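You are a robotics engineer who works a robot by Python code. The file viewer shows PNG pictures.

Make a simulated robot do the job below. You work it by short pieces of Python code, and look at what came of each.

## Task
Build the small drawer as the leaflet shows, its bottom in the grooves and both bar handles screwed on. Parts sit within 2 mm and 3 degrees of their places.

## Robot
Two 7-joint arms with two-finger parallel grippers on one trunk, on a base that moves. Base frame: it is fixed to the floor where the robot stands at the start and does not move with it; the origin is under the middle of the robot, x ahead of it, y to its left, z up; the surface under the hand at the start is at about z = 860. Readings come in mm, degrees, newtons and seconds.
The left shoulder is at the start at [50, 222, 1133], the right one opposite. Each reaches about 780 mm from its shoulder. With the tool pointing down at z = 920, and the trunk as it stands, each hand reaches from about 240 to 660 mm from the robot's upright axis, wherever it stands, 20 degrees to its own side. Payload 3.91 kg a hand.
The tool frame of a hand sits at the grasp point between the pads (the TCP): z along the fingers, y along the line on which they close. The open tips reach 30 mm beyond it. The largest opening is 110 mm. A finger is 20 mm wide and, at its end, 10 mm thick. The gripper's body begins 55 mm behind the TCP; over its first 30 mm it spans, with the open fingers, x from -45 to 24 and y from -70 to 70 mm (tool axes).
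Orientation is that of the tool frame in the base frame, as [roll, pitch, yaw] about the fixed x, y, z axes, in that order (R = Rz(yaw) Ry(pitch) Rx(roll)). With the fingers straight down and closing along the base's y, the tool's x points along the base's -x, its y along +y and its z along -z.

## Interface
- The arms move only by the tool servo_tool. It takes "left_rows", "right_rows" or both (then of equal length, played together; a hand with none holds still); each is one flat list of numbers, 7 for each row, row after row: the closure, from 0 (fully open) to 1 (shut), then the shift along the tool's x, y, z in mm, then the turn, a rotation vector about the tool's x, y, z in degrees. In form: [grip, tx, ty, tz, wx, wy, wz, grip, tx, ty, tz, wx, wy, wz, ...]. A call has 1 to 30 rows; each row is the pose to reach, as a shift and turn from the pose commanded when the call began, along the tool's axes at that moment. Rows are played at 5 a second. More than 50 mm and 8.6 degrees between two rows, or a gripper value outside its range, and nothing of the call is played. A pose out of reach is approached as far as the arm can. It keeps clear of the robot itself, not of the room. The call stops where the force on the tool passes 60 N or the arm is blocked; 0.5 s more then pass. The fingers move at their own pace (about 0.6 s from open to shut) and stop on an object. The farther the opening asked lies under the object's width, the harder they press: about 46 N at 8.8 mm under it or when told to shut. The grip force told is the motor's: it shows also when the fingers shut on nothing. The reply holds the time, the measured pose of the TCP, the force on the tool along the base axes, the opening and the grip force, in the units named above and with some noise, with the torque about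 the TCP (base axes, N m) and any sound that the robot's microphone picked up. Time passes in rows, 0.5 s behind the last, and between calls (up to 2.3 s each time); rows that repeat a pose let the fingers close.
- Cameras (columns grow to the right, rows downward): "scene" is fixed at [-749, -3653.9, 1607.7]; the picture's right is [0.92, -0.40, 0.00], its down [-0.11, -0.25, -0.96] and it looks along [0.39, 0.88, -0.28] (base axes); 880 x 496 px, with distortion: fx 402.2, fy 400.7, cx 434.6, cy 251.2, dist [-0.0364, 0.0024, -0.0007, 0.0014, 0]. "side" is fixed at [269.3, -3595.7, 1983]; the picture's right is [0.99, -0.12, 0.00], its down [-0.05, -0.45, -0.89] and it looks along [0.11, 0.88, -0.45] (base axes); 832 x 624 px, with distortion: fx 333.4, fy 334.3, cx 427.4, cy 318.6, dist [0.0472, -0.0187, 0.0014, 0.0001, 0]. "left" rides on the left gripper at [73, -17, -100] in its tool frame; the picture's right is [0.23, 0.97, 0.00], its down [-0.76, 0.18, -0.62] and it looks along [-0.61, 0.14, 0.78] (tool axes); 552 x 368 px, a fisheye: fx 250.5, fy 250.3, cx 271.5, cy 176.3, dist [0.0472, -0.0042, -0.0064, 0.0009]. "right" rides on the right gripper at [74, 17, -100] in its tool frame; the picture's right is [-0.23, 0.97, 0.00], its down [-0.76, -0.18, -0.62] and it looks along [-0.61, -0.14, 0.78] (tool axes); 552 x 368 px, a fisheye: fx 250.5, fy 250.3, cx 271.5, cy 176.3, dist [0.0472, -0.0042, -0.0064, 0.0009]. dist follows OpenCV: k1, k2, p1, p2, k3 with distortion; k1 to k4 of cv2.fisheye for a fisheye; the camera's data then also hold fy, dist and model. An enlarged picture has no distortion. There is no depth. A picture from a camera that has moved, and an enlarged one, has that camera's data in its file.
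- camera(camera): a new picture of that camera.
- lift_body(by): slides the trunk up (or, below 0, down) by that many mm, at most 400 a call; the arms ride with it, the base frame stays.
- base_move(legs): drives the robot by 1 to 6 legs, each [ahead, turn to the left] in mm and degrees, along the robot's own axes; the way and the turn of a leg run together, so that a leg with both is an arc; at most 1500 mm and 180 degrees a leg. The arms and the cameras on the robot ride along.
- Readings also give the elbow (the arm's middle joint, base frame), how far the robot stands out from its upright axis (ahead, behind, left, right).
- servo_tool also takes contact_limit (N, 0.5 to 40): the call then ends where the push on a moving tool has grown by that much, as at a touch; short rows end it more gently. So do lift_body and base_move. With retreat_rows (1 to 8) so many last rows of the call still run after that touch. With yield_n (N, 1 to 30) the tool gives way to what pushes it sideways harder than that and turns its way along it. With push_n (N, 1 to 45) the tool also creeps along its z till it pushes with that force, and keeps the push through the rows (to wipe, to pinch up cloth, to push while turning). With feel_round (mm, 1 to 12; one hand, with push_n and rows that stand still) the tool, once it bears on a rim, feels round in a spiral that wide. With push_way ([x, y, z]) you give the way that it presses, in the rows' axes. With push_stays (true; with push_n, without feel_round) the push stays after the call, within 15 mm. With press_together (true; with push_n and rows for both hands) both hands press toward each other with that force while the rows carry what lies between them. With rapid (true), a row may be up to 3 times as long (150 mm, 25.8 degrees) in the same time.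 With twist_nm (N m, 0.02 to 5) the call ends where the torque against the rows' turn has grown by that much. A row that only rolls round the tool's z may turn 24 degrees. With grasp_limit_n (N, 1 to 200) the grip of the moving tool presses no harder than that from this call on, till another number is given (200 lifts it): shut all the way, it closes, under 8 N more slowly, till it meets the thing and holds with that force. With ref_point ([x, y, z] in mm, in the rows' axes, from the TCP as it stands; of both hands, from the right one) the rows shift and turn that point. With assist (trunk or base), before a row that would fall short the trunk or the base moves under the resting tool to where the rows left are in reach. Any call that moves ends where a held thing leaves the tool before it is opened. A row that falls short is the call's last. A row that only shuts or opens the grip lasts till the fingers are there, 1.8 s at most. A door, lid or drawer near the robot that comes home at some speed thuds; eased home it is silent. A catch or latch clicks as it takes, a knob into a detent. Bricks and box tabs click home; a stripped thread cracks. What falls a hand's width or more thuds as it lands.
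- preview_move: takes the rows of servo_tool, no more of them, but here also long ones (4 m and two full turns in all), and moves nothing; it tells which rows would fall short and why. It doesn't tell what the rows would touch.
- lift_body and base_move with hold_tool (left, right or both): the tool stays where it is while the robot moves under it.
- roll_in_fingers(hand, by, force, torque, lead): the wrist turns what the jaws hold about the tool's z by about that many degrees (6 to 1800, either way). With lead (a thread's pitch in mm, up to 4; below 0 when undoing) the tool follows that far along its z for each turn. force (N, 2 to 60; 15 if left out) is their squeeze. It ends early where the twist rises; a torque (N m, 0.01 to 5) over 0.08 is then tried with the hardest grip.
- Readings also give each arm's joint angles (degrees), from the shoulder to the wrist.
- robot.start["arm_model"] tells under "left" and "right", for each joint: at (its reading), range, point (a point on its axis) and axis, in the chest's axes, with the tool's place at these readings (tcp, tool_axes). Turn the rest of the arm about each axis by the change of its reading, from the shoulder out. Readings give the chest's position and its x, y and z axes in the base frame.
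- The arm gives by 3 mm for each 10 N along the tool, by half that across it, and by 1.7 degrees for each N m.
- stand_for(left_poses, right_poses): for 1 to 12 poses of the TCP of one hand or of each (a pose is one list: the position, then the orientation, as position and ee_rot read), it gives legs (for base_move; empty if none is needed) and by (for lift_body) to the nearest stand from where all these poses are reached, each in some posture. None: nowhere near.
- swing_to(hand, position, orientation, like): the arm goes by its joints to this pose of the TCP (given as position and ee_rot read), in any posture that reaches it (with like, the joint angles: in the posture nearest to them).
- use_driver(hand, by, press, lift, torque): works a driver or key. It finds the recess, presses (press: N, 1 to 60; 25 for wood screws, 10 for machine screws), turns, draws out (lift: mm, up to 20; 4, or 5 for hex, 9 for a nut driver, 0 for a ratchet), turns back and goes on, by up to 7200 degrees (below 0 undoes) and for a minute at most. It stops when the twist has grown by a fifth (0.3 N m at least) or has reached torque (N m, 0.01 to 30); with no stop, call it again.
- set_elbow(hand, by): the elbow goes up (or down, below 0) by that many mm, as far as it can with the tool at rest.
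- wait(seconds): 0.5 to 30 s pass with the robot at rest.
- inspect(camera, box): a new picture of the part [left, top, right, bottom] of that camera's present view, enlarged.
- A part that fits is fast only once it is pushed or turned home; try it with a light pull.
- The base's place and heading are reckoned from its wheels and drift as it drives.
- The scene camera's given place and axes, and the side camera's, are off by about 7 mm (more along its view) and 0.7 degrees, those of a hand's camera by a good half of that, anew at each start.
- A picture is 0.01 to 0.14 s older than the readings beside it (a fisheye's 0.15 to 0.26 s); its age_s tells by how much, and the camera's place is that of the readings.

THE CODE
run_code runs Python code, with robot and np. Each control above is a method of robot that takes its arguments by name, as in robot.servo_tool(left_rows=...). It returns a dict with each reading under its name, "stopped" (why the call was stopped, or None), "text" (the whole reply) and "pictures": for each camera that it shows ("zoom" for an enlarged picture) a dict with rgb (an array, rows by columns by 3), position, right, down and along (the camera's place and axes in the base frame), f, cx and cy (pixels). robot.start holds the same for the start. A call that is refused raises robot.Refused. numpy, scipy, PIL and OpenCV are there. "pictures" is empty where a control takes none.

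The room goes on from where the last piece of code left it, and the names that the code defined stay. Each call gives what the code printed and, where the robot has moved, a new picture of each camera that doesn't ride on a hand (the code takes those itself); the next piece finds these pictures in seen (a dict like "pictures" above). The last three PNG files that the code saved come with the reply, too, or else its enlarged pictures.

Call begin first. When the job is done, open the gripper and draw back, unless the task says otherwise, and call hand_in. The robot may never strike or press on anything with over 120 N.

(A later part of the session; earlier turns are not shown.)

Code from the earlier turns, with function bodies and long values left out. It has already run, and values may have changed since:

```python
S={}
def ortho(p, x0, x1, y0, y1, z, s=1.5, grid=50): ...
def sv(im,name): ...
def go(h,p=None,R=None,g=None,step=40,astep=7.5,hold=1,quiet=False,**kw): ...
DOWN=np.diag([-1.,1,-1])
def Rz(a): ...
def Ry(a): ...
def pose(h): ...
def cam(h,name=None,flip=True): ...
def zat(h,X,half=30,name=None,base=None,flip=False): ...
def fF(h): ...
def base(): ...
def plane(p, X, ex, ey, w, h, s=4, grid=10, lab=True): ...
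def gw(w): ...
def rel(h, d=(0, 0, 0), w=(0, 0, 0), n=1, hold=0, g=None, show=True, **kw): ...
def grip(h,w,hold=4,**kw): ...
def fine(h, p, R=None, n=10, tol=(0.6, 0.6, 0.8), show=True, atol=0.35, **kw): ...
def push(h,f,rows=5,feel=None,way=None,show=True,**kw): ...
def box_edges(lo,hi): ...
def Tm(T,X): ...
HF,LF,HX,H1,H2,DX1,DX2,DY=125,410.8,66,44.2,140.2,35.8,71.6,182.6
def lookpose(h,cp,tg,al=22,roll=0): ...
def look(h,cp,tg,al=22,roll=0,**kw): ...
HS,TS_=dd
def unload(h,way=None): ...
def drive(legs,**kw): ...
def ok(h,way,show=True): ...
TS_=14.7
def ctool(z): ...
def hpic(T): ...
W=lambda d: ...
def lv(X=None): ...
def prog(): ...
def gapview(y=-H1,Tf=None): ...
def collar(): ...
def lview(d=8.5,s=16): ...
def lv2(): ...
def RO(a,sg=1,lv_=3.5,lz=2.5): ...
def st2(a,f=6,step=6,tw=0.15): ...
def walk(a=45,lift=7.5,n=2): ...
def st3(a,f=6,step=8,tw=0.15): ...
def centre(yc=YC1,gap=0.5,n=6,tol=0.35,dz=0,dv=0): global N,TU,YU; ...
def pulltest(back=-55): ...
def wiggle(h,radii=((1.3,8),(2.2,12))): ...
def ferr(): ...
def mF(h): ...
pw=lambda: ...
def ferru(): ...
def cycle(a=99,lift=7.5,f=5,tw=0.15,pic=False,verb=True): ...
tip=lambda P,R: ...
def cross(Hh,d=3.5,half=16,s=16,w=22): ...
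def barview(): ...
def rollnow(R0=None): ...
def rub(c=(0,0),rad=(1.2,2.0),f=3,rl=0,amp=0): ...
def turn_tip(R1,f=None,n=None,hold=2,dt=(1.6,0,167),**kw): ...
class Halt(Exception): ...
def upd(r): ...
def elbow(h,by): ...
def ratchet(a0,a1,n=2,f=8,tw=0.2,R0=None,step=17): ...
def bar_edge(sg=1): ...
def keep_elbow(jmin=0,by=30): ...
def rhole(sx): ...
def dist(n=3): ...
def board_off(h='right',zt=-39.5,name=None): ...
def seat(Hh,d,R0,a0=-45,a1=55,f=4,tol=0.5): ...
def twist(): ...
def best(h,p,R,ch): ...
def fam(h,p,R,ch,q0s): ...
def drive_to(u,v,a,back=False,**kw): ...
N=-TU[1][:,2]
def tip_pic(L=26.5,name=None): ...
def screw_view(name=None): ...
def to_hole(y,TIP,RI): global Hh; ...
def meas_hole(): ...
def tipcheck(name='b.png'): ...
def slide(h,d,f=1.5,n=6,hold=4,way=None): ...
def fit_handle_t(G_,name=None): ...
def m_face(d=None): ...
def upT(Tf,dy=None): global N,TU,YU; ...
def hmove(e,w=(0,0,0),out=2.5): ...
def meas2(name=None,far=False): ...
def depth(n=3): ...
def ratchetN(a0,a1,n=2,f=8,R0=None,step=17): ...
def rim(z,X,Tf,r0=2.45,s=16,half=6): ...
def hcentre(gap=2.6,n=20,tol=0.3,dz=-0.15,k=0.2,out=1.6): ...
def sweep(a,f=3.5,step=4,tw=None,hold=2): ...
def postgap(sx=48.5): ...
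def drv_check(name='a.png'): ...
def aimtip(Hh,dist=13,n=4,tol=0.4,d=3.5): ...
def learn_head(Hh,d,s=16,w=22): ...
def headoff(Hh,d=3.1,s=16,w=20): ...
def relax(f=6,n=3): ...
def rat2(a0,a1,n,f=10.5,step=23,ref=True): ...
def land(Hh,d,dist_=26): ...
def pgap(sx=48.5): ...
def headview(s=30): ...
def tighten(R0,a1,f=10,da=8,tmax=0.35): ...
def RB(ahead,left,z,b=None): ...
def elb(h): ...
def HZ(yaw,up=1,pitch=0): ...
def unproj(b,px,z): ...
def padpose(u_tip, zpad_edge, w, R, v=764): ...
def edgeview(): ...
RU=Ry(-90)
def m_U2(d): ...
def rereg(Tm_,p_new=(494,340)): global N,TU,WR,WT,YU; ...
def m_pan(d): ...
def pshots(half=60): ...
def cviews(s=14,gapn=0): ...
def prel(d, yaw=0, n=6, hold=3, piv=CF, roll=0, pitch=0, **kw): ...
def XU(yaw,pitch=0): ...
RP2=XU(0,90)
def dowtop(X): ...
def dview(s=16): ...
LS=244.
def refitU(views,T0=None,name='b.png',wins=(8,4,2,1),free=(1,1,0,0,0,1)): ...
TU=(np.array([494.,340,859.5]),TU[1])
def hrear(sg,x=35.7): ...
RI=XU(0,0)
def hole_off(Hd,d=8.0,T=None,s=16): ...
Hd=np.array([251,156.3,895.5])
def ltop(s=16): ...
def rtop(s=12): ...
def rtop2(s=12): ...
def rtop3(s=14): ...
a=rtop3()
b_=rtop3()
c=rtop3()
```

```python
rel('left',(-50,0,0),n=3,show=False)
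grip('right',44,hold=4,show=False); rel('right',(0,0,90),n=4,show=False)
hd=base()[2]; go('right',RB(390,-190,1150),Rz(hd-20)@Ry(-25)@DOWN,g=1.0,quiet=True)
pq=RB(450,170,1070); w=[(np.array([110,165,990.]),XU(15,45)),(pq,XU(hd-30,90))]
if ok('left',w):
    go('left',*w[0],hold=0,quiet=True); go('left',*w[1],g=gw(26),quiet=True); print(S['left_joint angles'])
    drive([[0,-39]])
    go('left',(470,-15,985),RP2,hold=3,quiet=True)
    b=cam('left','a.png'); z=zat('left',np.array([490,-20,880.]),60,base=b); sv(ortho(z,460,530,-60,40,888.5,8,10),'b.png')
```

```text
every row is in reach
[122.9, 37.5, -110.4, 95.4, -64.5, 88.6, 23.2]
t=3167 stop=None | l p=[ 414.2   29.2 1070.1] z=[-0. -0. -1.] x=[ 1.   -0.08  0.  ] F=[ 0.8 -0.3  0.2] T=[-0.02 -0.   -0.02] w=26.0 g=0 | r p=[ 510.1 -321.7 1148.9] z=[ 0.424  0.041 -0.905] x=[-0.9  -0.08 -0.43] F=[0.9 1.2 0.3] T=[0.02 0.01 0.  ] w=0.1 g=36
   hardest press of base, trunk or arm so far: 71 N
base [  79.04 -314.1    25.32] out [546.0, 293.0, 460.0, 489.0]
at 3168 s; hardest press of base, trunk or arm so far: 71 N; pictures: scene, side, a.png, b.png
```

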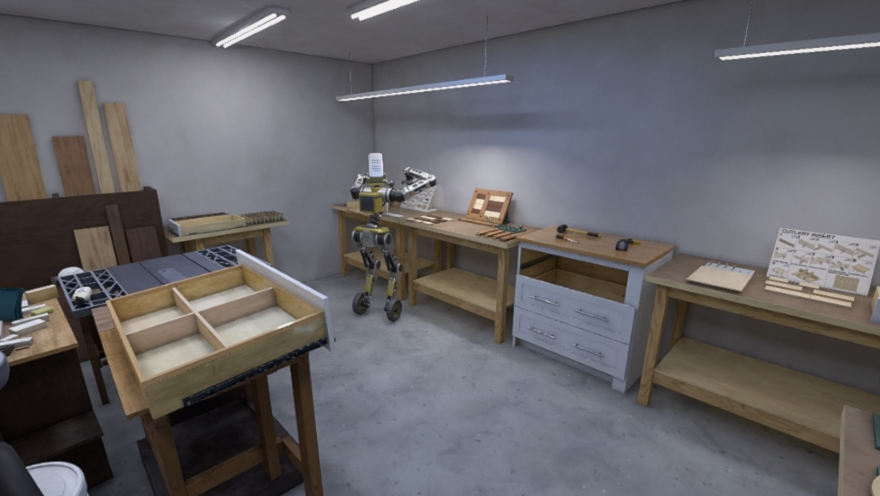

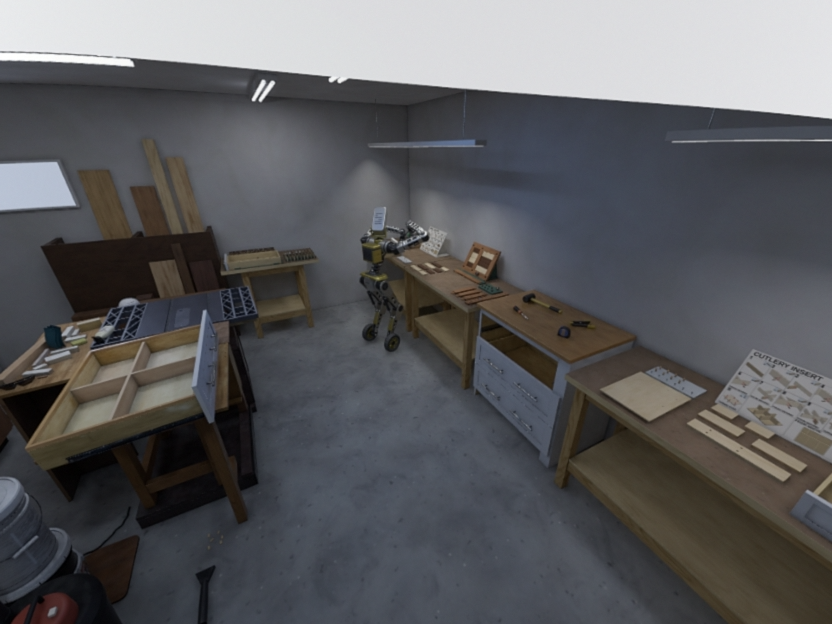

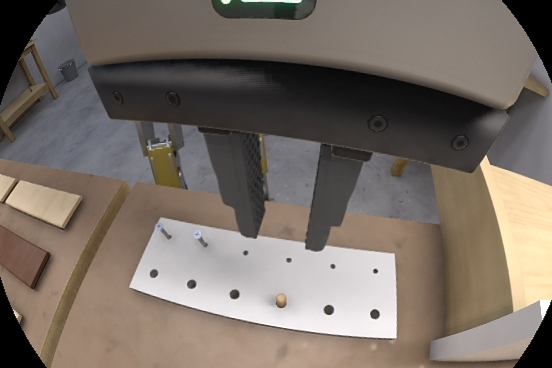

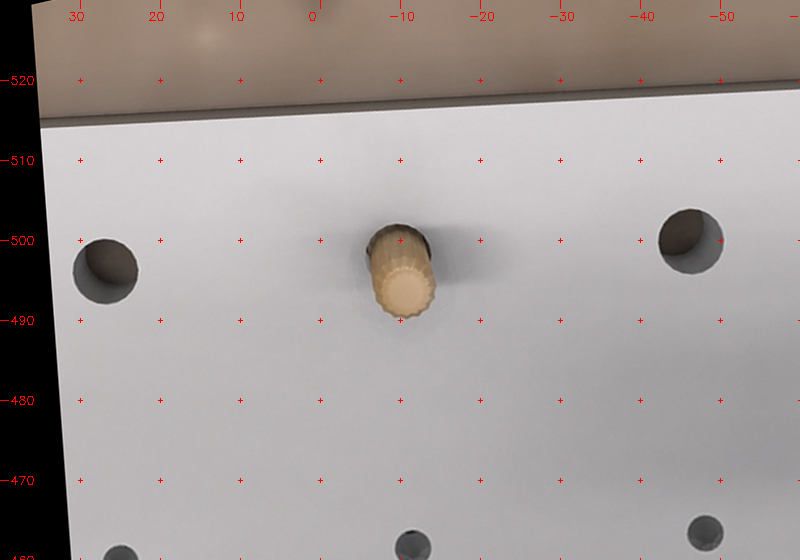

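```python
X=np.array([491.3,-10.6,888.5])
go('left',X+[0,0,45],RP2,hold=2,quiet=True); fine('left',X+[0,0,19],RP2,tol=(0.9,0.9,1.0))
grip('left',0); rel('left',(0,0,16),n=4,show=False); rel('left',(0,0,45),n=2,hold=2,show=False); sv(dview(),'a.png')
hd=base()[2]; go('left',(450,0,1060),XU(-5,90),hold=0,quiet=True); go('left',RB(430,170,1080),XU(hd-30,90),quiet=True)
drive_to(-5,-70,62)
drive_to(65,62,62)
```

```text
tries 7 t=3174 stop=None | l p=[491.9  -9.8 906.6] z=[-0.002 -0.    -1.   ] x=[ 1.  0. -0.] F=[-0.1 -0.4  0. ] T=[0.01 0.01 0.02] w=26.0 g=0
   hardest press of base, trunk or arm so far: 71 N
t=3176 stop=None | l p=[491.9  -9.9 906.6] z=[-0.002 -0.    -1.   ] x=[ 1.  0. -0.] F=[-0.6 -0.  -0.9] T=[-0.01 -0.01 -0.01] w=6.1 g=46
   hardest press of base, trunk or arm so far: 71 N
t=3187 stop=None | l p=[  35.   387.1 1078. ] z=[-0.002  0.007 -1.   ] x=[0.84 0.55 0.  ] F=[-0.  -0.4  0.2] T=[-0.03 -0.04  0.  ] w=6.1 g=46 | r p=[ 335.2  183.2 1146.8] z=[ 0.31   0.295 -0.904] x=[-0.66 -0.62 -0.43] F=[ 0.3 -1.  -0.1] T=[ 0.    0.04 -0.02] w=0.1 g=35
   hardest press of base, trunk or arm so far: 71 N
base [ -6.44 -74.62  63.32] out [527.0, 293.0, 468.0, 489.0]
t=3190 stop=None | l p=[ 115.3  522.  1079.2] z=[-0.002  0.007 -1.   ] x=[0.85 0.53 0.  ] F=[ 0.5  0.8 -0.3] T=[0.02 0.   0.01] w=6.1 g=46 | r p=[ 413.1  313.5 1148.6] z=[ 0.315  0.287 -0.905] x=[-0.67 -0.61 -0.43] F=[-0.3  0.4  0.3] T=[ 0.02 -0.01  0.04] w=0.1 g=36
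   hardest press of base, trunk or arm so far: 71 N
base [64.82 60.41 62.22] out [527.0, 293.0, 468.0, 489.0]
at 3190 s; hardest press of base, trunk or arm so far: 71 N; pictures: scene, side, a.png
```

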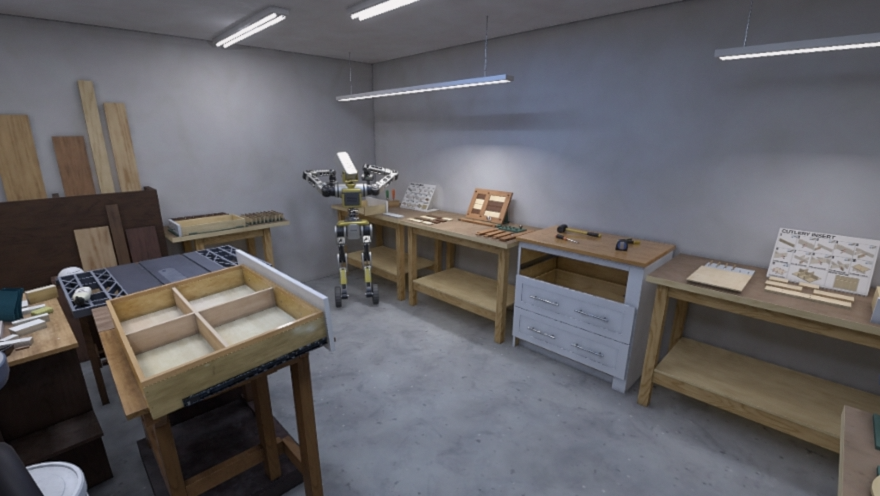

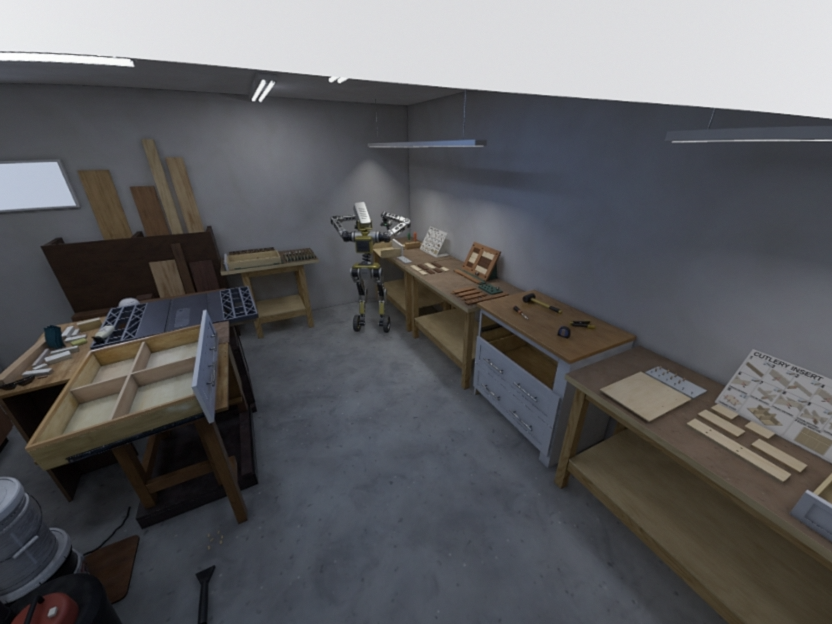

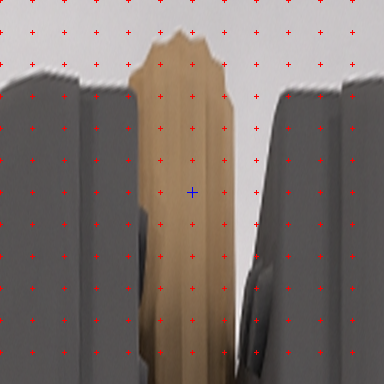

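```python
TIP=np.array([-1.7,0,48.5])
p,R=lookpose('right',(215,290,1150),(370,500,880),al=14)
if ok('right',[(p,R)]): look('right',(215,290,1150),(370,500,880),al=14)
b=cam('right','a.png'); sv(ortho(b,200,700,100,650,949,1.6,50),'c.png')
```

```text
every row is in reach
at 3191 s; hardest press of base, trunk or arm so far: 71 N; pictures: scene, side, a.png, c.png
```

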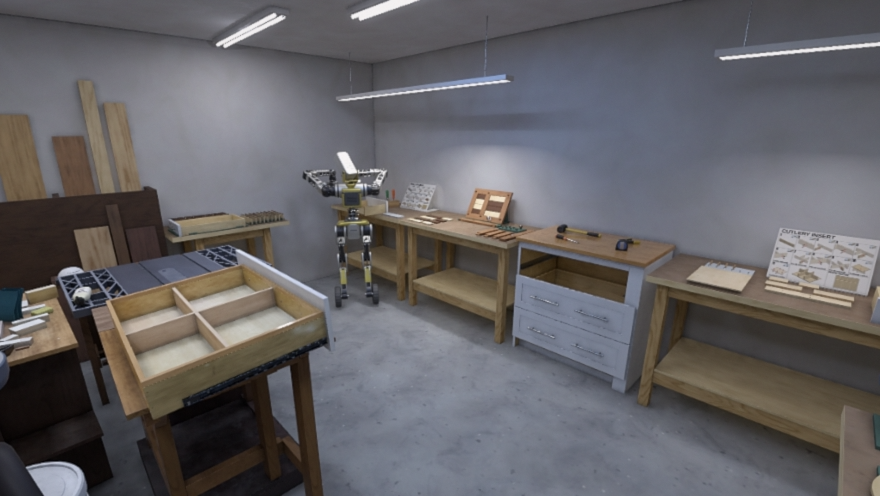

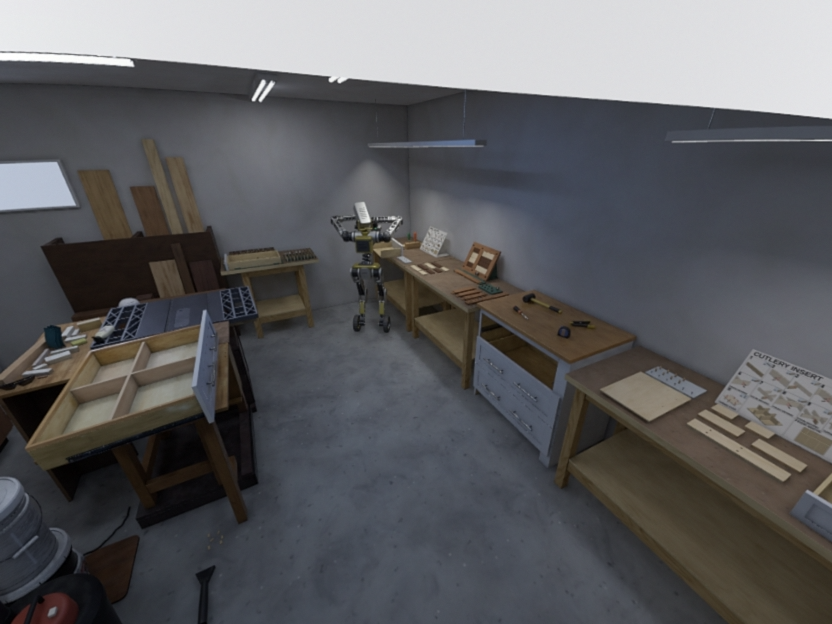

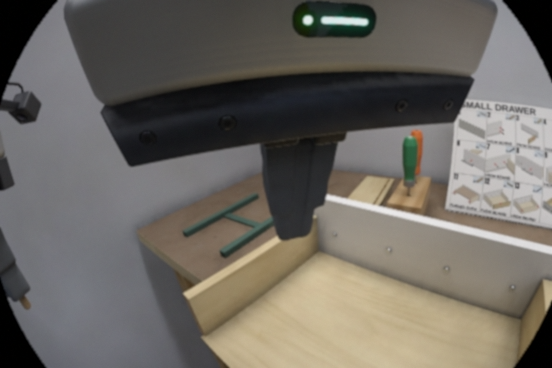

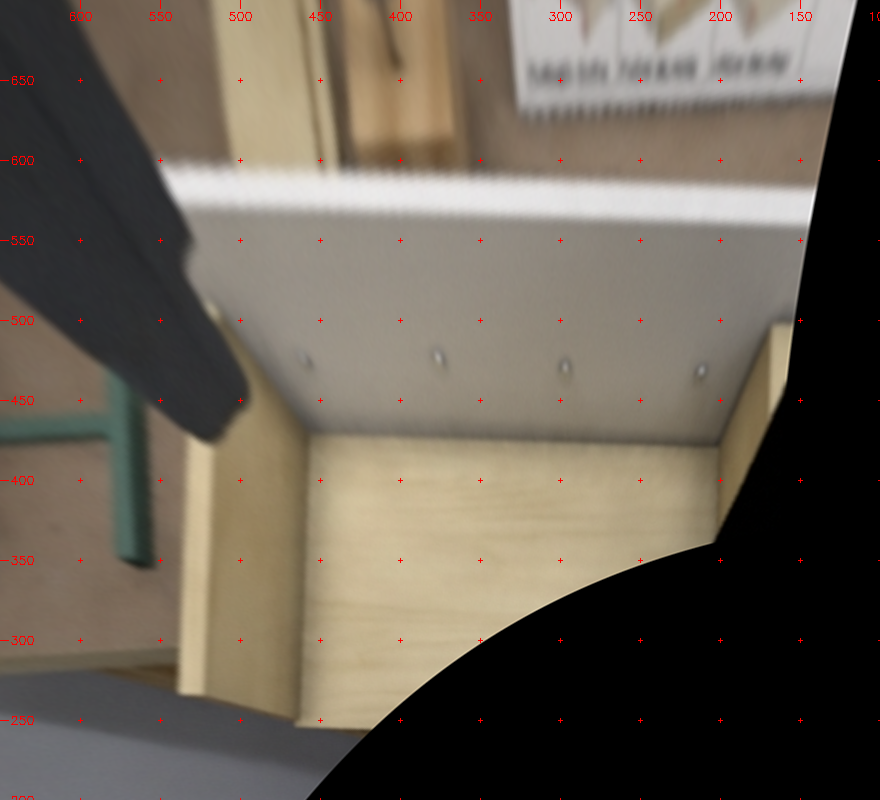

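```python
def m_U(d=None):
    E=[e for e in box_edges((0,-LF/2,-18),(HF,LF/2,0)) if not(e[0][0]==0 and e[1][0]==0 and e[0][2]==0 and e[1][2]==0)]
    for y in(-DY,DY): E+=[e for e in box_edges((0,y-TS_/2,0),(HS,y+TS_/2,LS)) if not(e[0][0]==0 and e[1][0]==0 and abs(e[0][1])<DY and abs(e[1][1])<DY)]
    return E
T0=(np.array([504,341,859.5]),Rz(-1.7)@RU)
T_=refitU([('right',None,None,[(60,182,210),(90,150,0),(90,-100,0),(100,20,0)])],T0=T0); rereg(T_)
Hd=hrear(1); pl=Hd-N*27-RI@TIP
w=[(np.array([90,525,990.]),XU(15,50)),(np.array([120,523,905.]),XU(0,10)),(pl,RI)]
if ok('left',w):
    for q in w[:-1]: go('left',*q,hold=0,quiet=True)
    go('left',*w[-1],hold=2); print(S['left_joint angles'],elb('left'))
pr=np.array([296,Hd[1],915]); w=[(pr+[0,0,110],DOWN),(pr,DOWN)]
if ok('right',w):
    go('right',*w[0],g=gw(44),hold=1,quiet=True); fine('right',pr+[0,0,75],DOWN,tol=(2,0.8,2),n=4); print(S['right_joint angles'])
b=cam('right'); z=zat('right',Tm(TU,(89,DY,215)),70,base=b); sv(ortho(z,230,310,485,560,949,8,5),'a.png')
```

```text
fit n=562 med=0.12 in0.4=83% dx [-0.63  0.51  0.  ] dw [ 0.    0.   -0.28] dims []
rereg yaw -1.98 TU [494.  340.  859.5] base [65.62 44.39 64.2 ]
every row is in reach
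t=3196 stop=None | l p=[173.8 524.5 899.1] z=[ 1.    -0.009  0.001] x=[-0. -0.  1.] F=[ 0.2 -0.2  0. ] T=[-0.02  0.    0.  ] w=6.1 g=46
   hardest press of base, trunk or arm so far: 71 N
[34.3, 52.3, -59.8, 96.7, -7.7, 28.1, -118.3] [-261.  393.  973.]
every row is in reach
tries 2 t=3200 stop=None | r p=[296.9 522.9 990.4] z=[-0.002  0.002 -1.   ] x=[-1. -0.  0.] F=[ 0.5 -0.8 -0.3] T=[-0.   -0.01  0.01] w=43.7 g=0
   hardest press of base, trunk or arm so far: 71 N
[98.1, 3.4, -93.7, 57.7, -81.5, 91.5, -61.9]
at 3200 s; hardest press of base, trunk or arm so far: 71 N; pictures: scene, side, b.png, a.png
```

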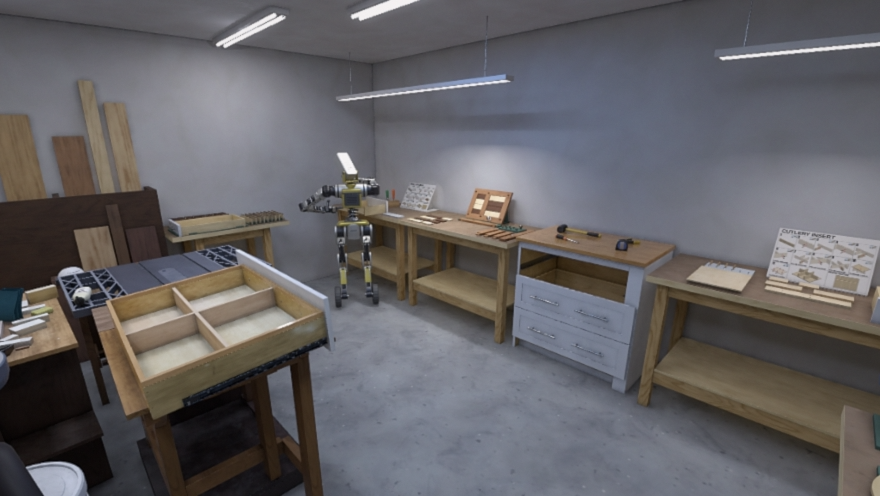

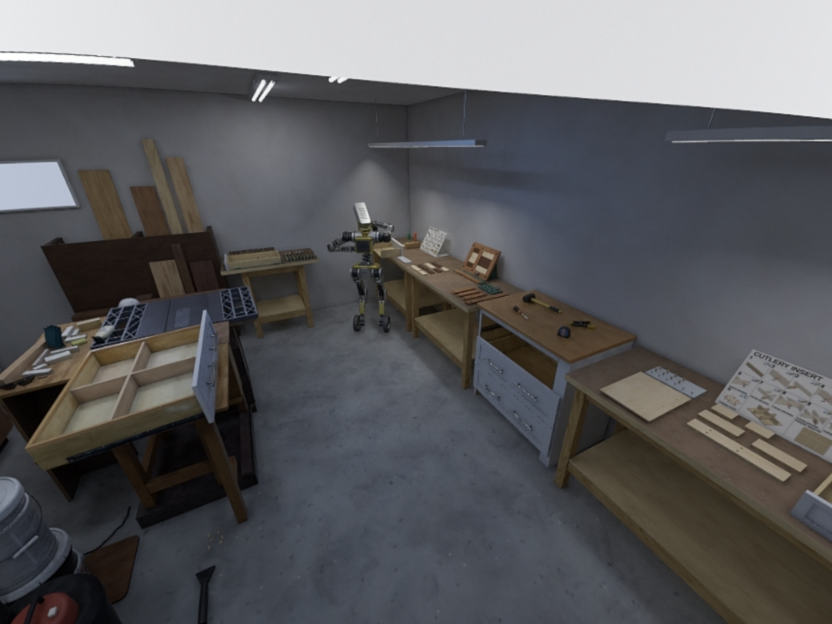

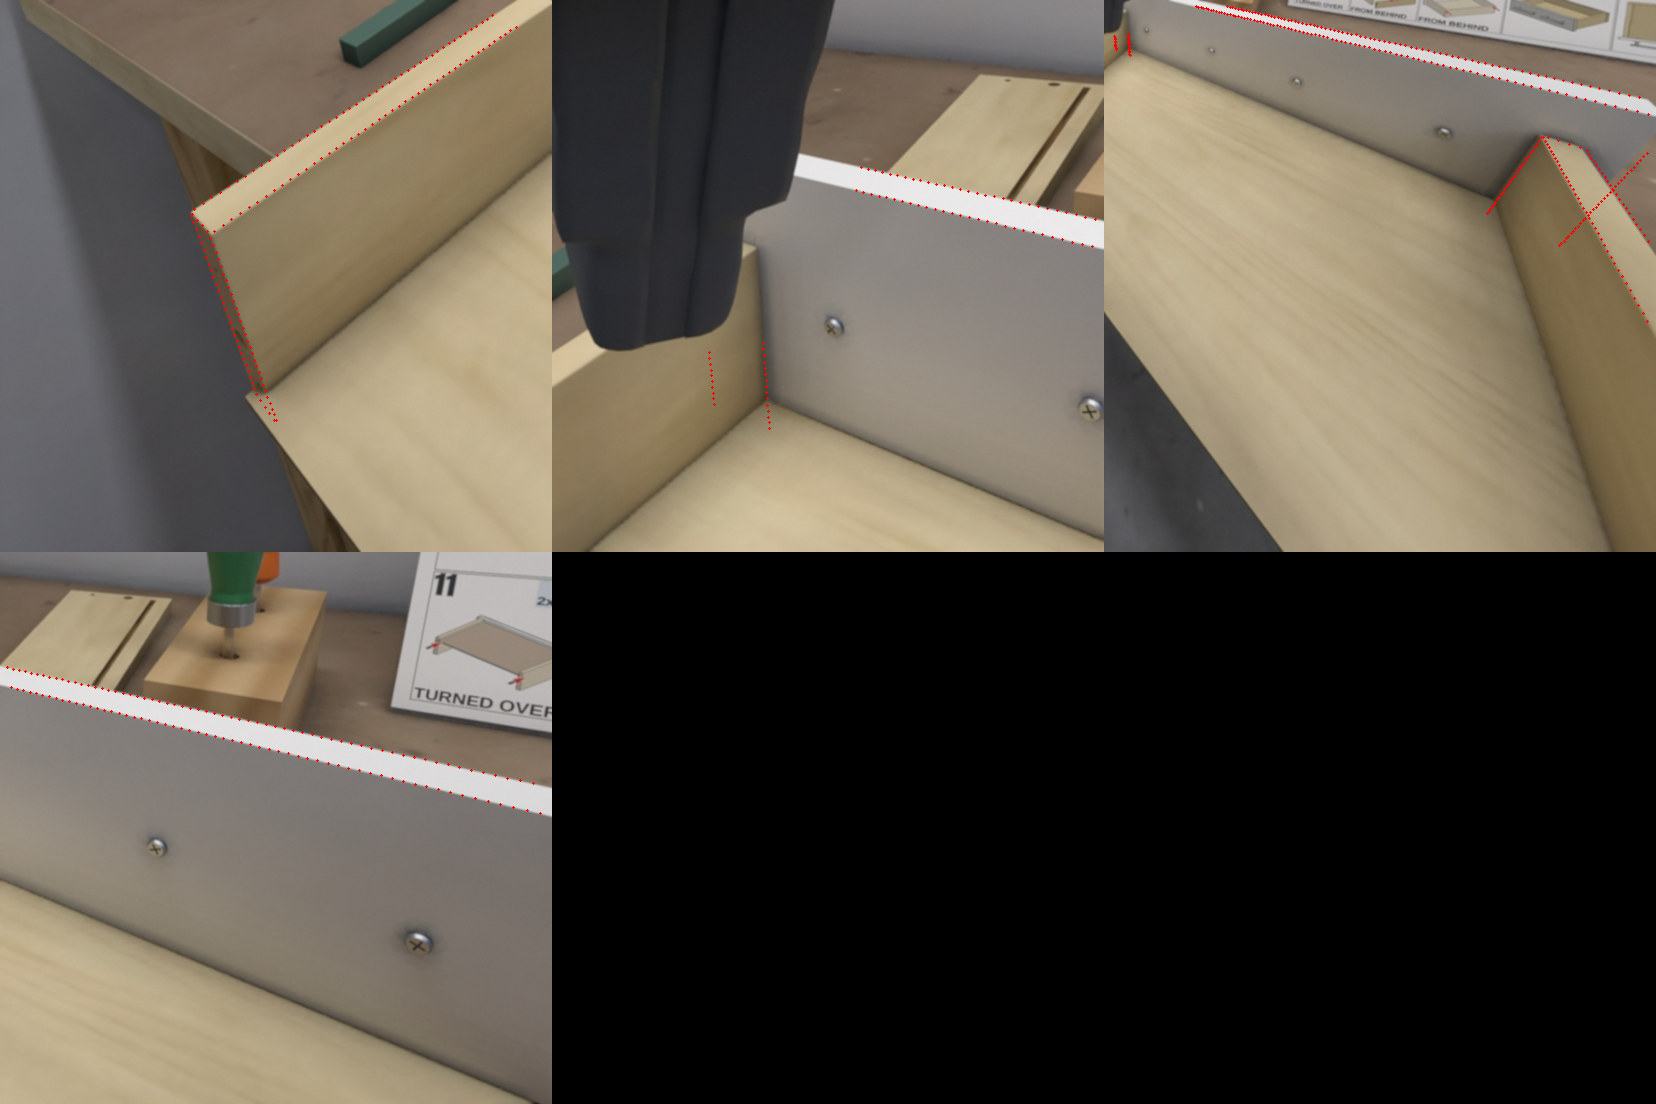

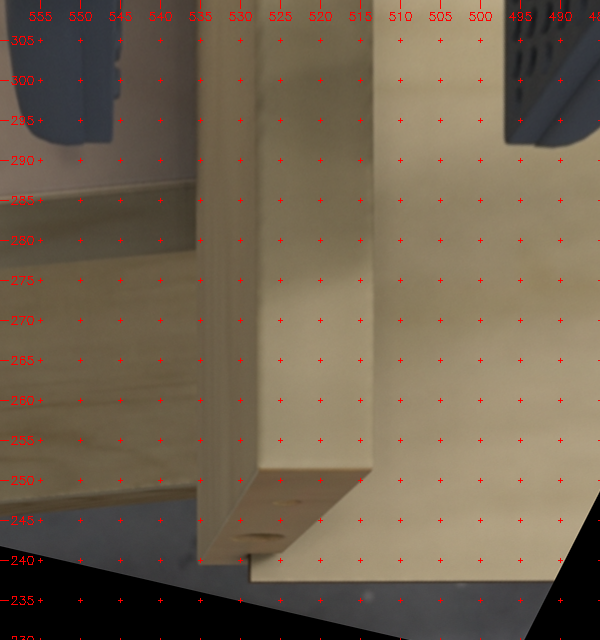

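```python
go('right',(296,521.3,960),DOWN,hold=0,quiet=True); fine('right',(296,521.3,915),DOWN,tol=(2,0.7,1.5),n=4,show=False); grip('right',0,hold=4)
Hd=np.array([251.3,521.3,895.5]); e=hole_off(Hd); a=hole_off.im
rel('left',(e[0]-13,e[1],e[2]-0.5),n=3,hold=3,show=False)
sv(np.hstack([a,ltop(),rtop()]),'a.png')
```

```text
t=3203 stop=None | r p=[295.1 521.  915.8] z=[-0.002  0.002 -1.   ] x=[-1. -0.  0.] F=[ 0.4 -1.9 -0.1] T=[-0.05 -0.04  0.09] w=14.9 g=46
   hardest press of base, trunk or arm so far: 71 N
hole [251.3 522.3 897.5] d 8.4 hole-tip [29.01 -1.42 -0.45]
tip [237.72 521.5  895.72]
at 3205 s; hardest press of base, trunk or arm so far: 71 N; pictures: scene, side, a.png
```

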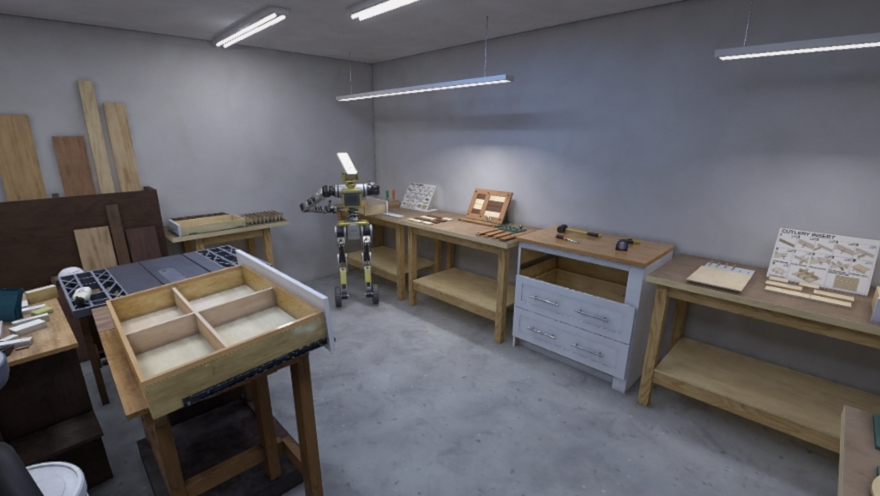

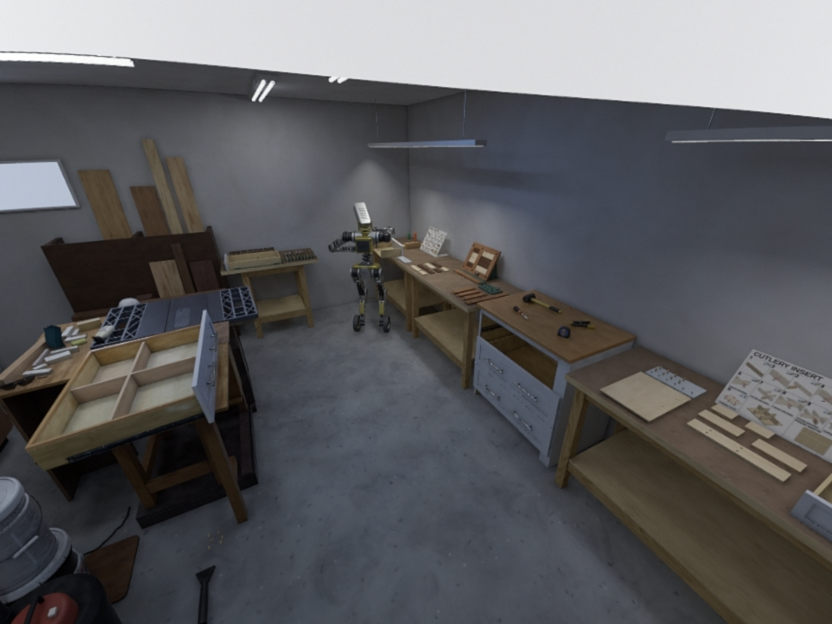

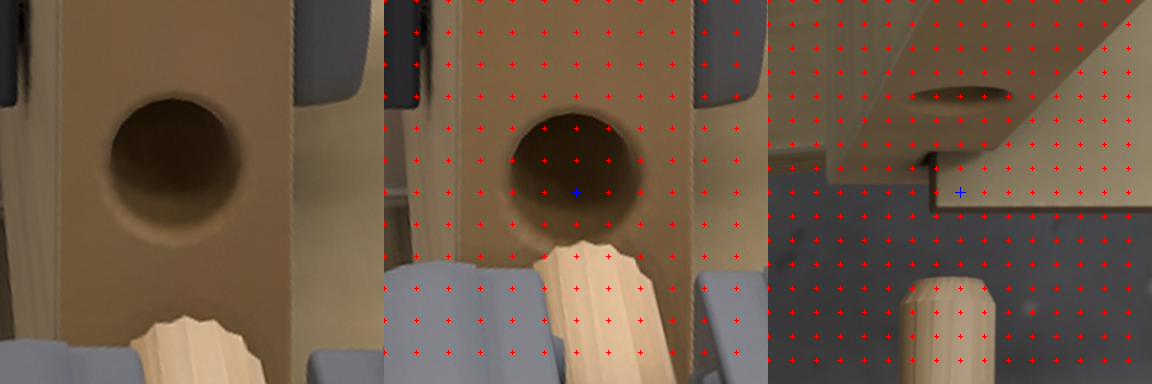

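```python
rel('left',(12.5,-0.6,-0.3),n=3,hold=3,show=False); a=np.hstack([ltop(),rtop()]); u0=pose('left')[0][0]-pose('right')[0][0]
push('left',8,rows=10,way=N); d=pose('left')[0][0]-pose('right')[0][0]-u0; print('in',d)
if d>5.5: push('left',13,rows=8,way=N)
sv(np.vstack([a,np.hstack([ltop(),rtop()])]),'a.png')
```

```text
tip [250.35 519.6  897.4 ]
t=3208 stop=None | l p=[213.6 522.2 894.8] z=[ 1.    -0.005 -0.   ] x=[ 0. -0.  1.] F=[-6.5 -0.1 -1.2] T=[ 0.02 -0.02  0.  ] w=6.1 g=46
   hardest press of base, trunk or arm so far: 71 N
in 8.00498735445737
t=3210 stop=None | l p=[218.6 521.8 895.5] z=[ 1.    -0.003 -0.   ] x=[ 0. -0.  1.] F=[-11.   -0.9  -1.5] T=[-0.01 -0.02 -0.05] w=6.1 g=45
   hardest press of base, trunk or arm so far: 71 N
tip [267.31 521.24 894.5 ]
at 3210 s; hardest press of base, trunk or arm so far: 71 N; pictures: scene, side, a.png
```

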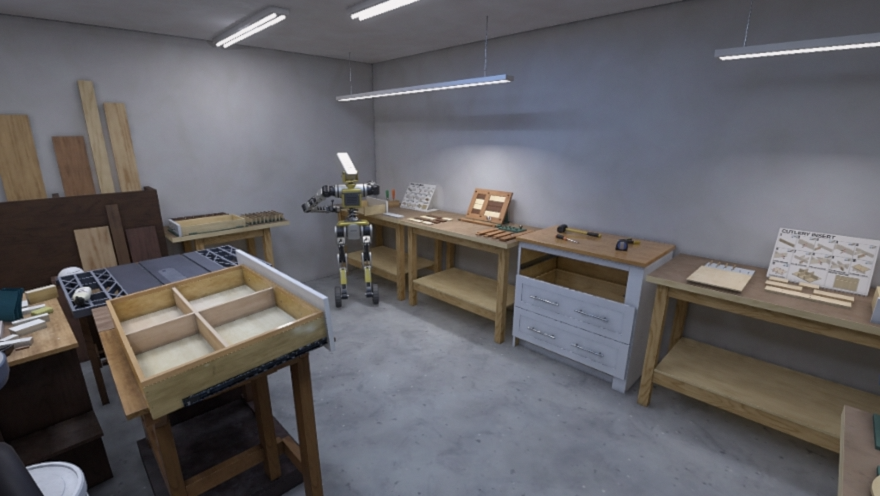

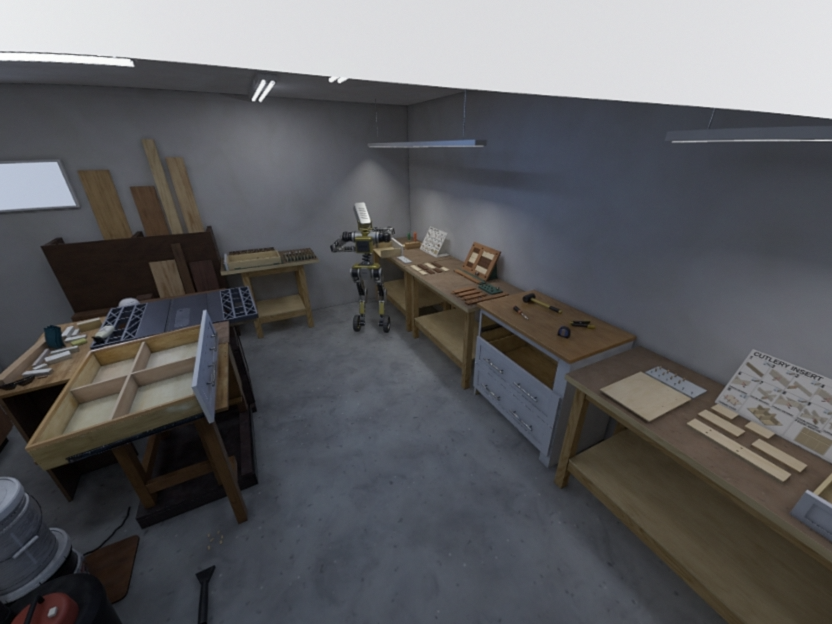

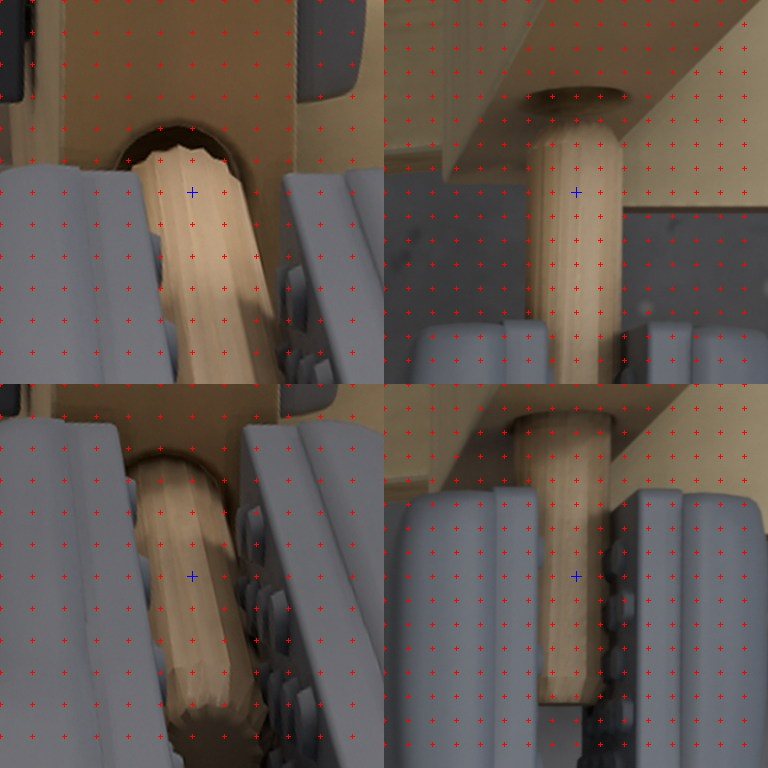

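```python
unload('left',way=N); grip('left',24,hold=4,show=False)
rel('left',(-26,0,0),n=4,hold=1,show=False); grip('left',0,hold=4,show=False); rel('left',(0,1.2,-1.5),n=1,hold=2,show=False)
r=rel('left',(18,0,0),n=8,contact_limit=3,show=False)
push('left',28,rows=10,way=N); a=rtop3()
push('left',42,rows=10,way=N); b_=rtop3(); print(fF('right'),pose('right')[0])
unload('left',way=N); rel('left',(-10,0,0),n=2,hold=2); c=rtop3()
sv(np.hstack([a,b_,c]),'a.png')
```

```text
t=3218 stop=w 5 (left hand): the force on the tool changed by as much as was asked | l p=[199.1 521.6 894.7] z=[ 1.    -0.003  0.001] x=[-0. -0.  1.] F=[-1.5 -1.1  0. ] T=[-0.02  0.01 -0.01] w=0.0 g=34
   hardest press of base, trunk or arm so far: 71 N
t=3220 stop=None | l p=[216.6 525.3 895. ] z=[ 1.    -0.002  0.001] x=[-0. -0.  1.] F=[-23.6  -1.5   3.6] T=[-0.06 -0.13 -0.02] w=0.0 g=35
   hardest press of base, trunk or arm so far: 71 N
t=3222 stop=None | l p=[230.  526.4 895.4] z=[1.    0.005 0.002] x=[-0. -0.  1.] F=[-37.   -2.5   4.8] T=[-0.   -0.19 -0.09] w=0.0 g=35
   hardest press of base, trunk or arm so far: 71 N
[32.67  5.14  0.1 ] [315.04 522.89 916.1 ]
t=3225 stop=None | l p=[208.8 521.5 895.4] z=[ 1.    -0.002  0.001] x=[-0. -0.  1.] F=[-0.4 -0.1 -0.2] T=[ 0.02 -0.   -0.03] w=0.0 g=34
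   hardest press of base, trunk or arm so far: 71 N
at 3225 s; hardest press of base, trunk or arm so far: 71 N; pictures: scene, side, a.png
```

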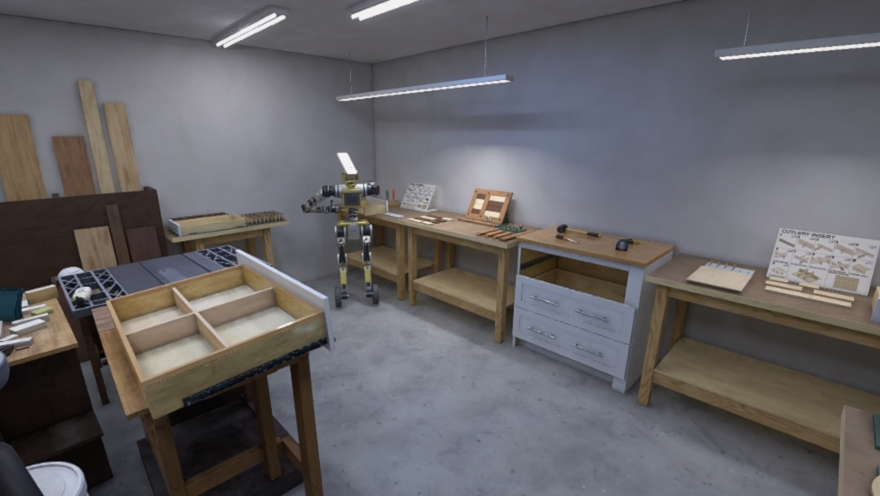

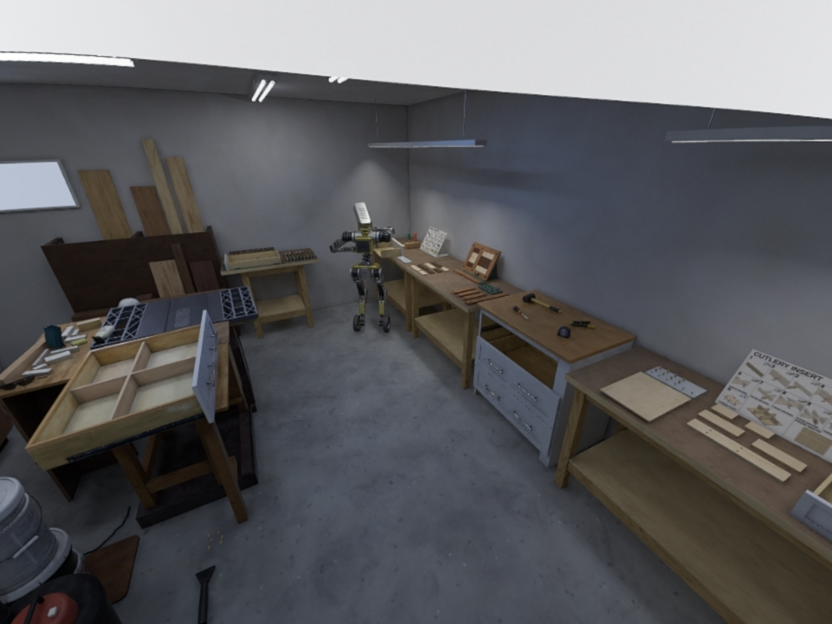

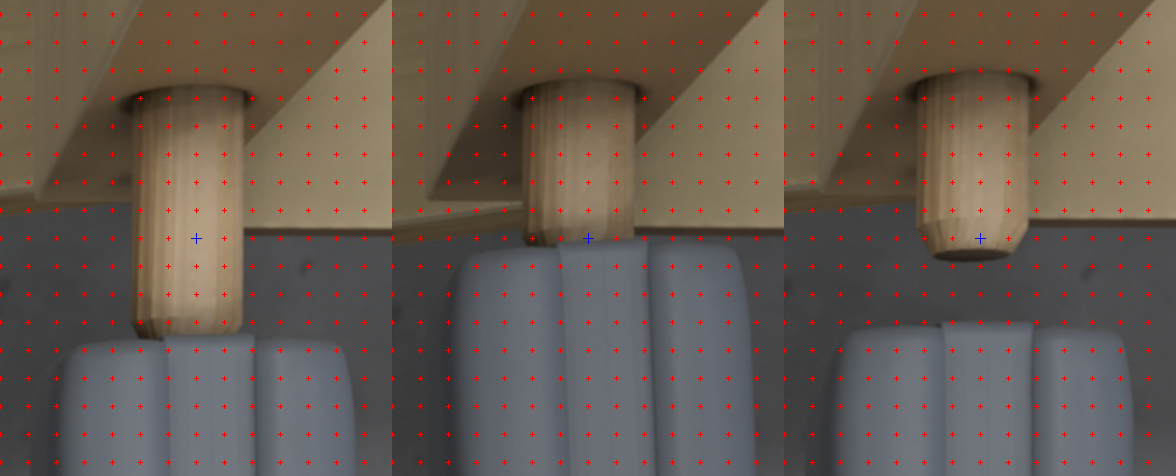

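```python
r=rel('left',(12,0,0),n=6,contact_limit=3,show=False)
push('left',45,rows=14,way=N); b_=rtop3(); print(fF('right'),pose('right')[0])
unload('left',way=N); rel('left',(-12,0,0),n=2,hold=2); c=rtop3(); print(pose('right')[0])
sv(np.hstack([b_,c]),'a.png')
```

```text
t=3227 stop=w 5 (left hand): the force on the tool changed by as much as was asked | l p=[214.6 522.7 894.5] z=[ 1.    -0.003  0.001] x=[-0. -0.  1.] F=[0.  0.2 0.2] T=[-0.01 -0.03 -0.02] w=0.0 g=34
   hardest press of base, trunk or arm so far: 71 N
t=3230 stop=None | l p=[239.6 526.6 894.4] z=[ 1.    -0.002  0.001] x=[-0. -0.  1.] F=[-39.5  -0.8   4.1] T=[ 0.03 -0.23 -0.11] w=0.0 g=34
   hardest press of base, trunk or arm so far: 71 N
[33.98  2.78  0.3 ] [317.77 520.93 915.1 ]
t=3233 stop=None | l p=[214.5 521.6 895.8] z=[ 1.    -0.009  0.002] x=[-0. -0.  1.] F=[ 0.7 -0.7  0.3] T=[0.01 0.04 0.02] w=0.0 g=34
   hardest press of base, trunk or arm so far: 71 N
[301.33 520.38 916.1 ]
at 3233 s; hardest press of base, trunk or arm so far: 71 N; pictures: scene, side, a.png
```

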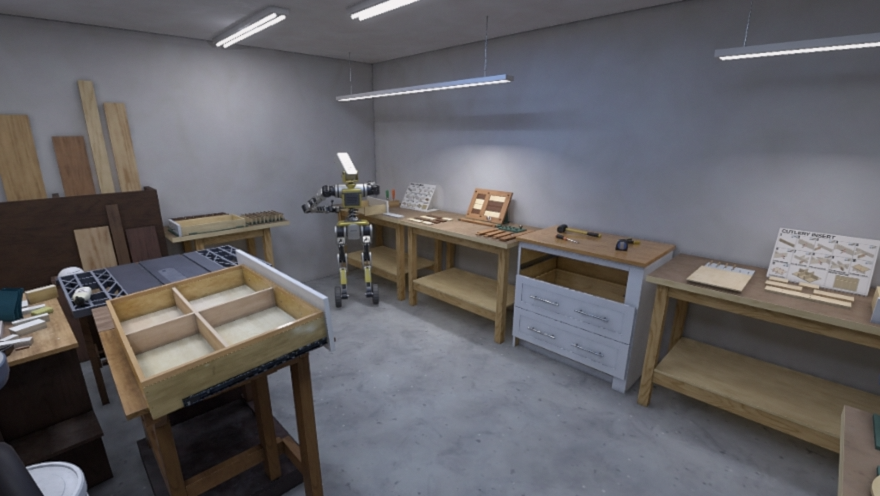

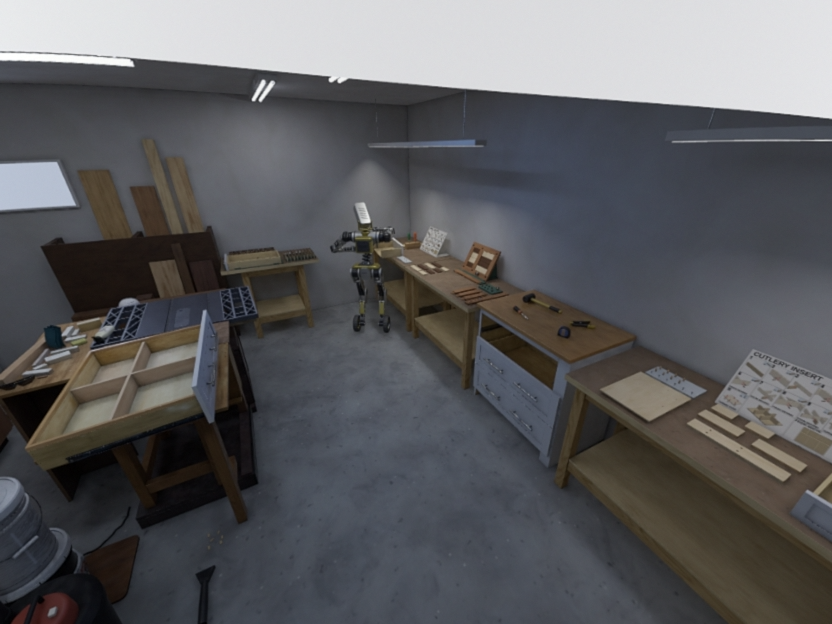

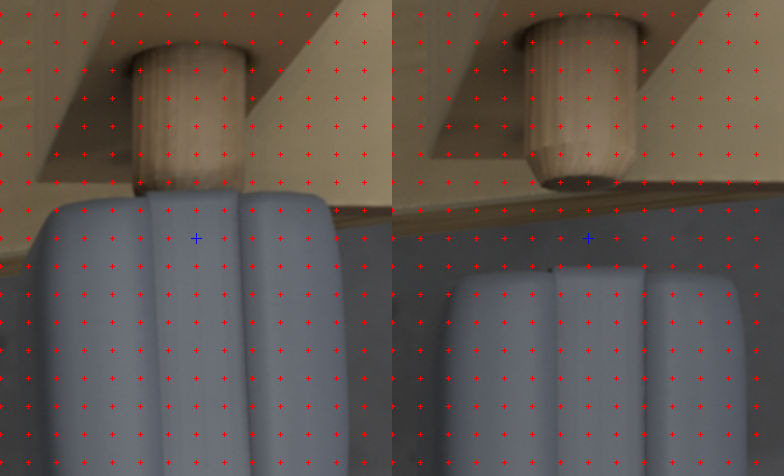

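```python
rel('left',(-60,0,0),n=3,show=False)
grip('right',44,hold=4,show=False); rel('right',(0,0,100),n=4,show=False)
hd=base()[2]; go('right',RB(390,-190,1150),Rz(hd-20)@Ry(-25)@DOWN,g=1.0,quiet=True)
pq=RB(430,170,1110); w=[(np.array([110,525,1000.]),XU(15,45)),(pq,XU(hd-30,90))]
if ok('left',w):
    go('left',*w[0],hold=0,quiet=True); go('left',*w[1],g=gw(26),quiet=True); print(S['left_joint angles'],S['right_joint angles'])
    drive([[-130,0]])
    drive_to(20,600,-58,back=True)
```

```text
every row is in reach
[138.5, 34.5, -123.6, 96.6, -52.1, 85.2, 18.7] [123.8, 47.8, -87.1, 119.0, -81.6, 103.5, -90.3]
t=3244 stop=None | l p=[  41.5  391.1 1109.5] z=[-0.  0. -1.] x=[0.83 0.56 0.  ] F=[ 0.3  0.8 -0.1] T=[ 0.    0.   -0.02] w=26.0 g=0 | r p=[ 349.4  195.8 1150.4] z=[ 0.303  0.299 -0.905] x=[-0.65 -0.63 -0.43] F=[0.1 0.8 0.2] T=[0.05 0.01 0.01] w=0.0 g=36
   hardest press of base, trunk or arm so far: 71 N
base [ 11.12 -72.18  64.3 ] out [527.0, 293.0, 450.0, 489.0]
t=3256 stop=None | l p=[ 387.3  334.3 1107.4] z=[ 0.    -0.003 -1.   ] x=[ 0.05 -1.    0.  ] F=[-0.3 -0.  -0.2] T=[ 0.   -0.04  0.  ] w=26.0 g=0 | r p=[  59.5  172.9 1148.9] z=[ 0.099 -0.413 -0.906] x=[-0.2   0.88 -0.42] F=[0.2 0.5 0.2] T=[0.   0.   0.03] w=0.0 g=35
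   hardest press of base, trunk or arm so far: 71 N
base [ 10.21 602.03 -57.3 ] out [527.0, 293.0, 450.0, 489.0]
at 3256 s; hardest press of base, trunk or arm so far: 71 N; pictures: scene, side
```

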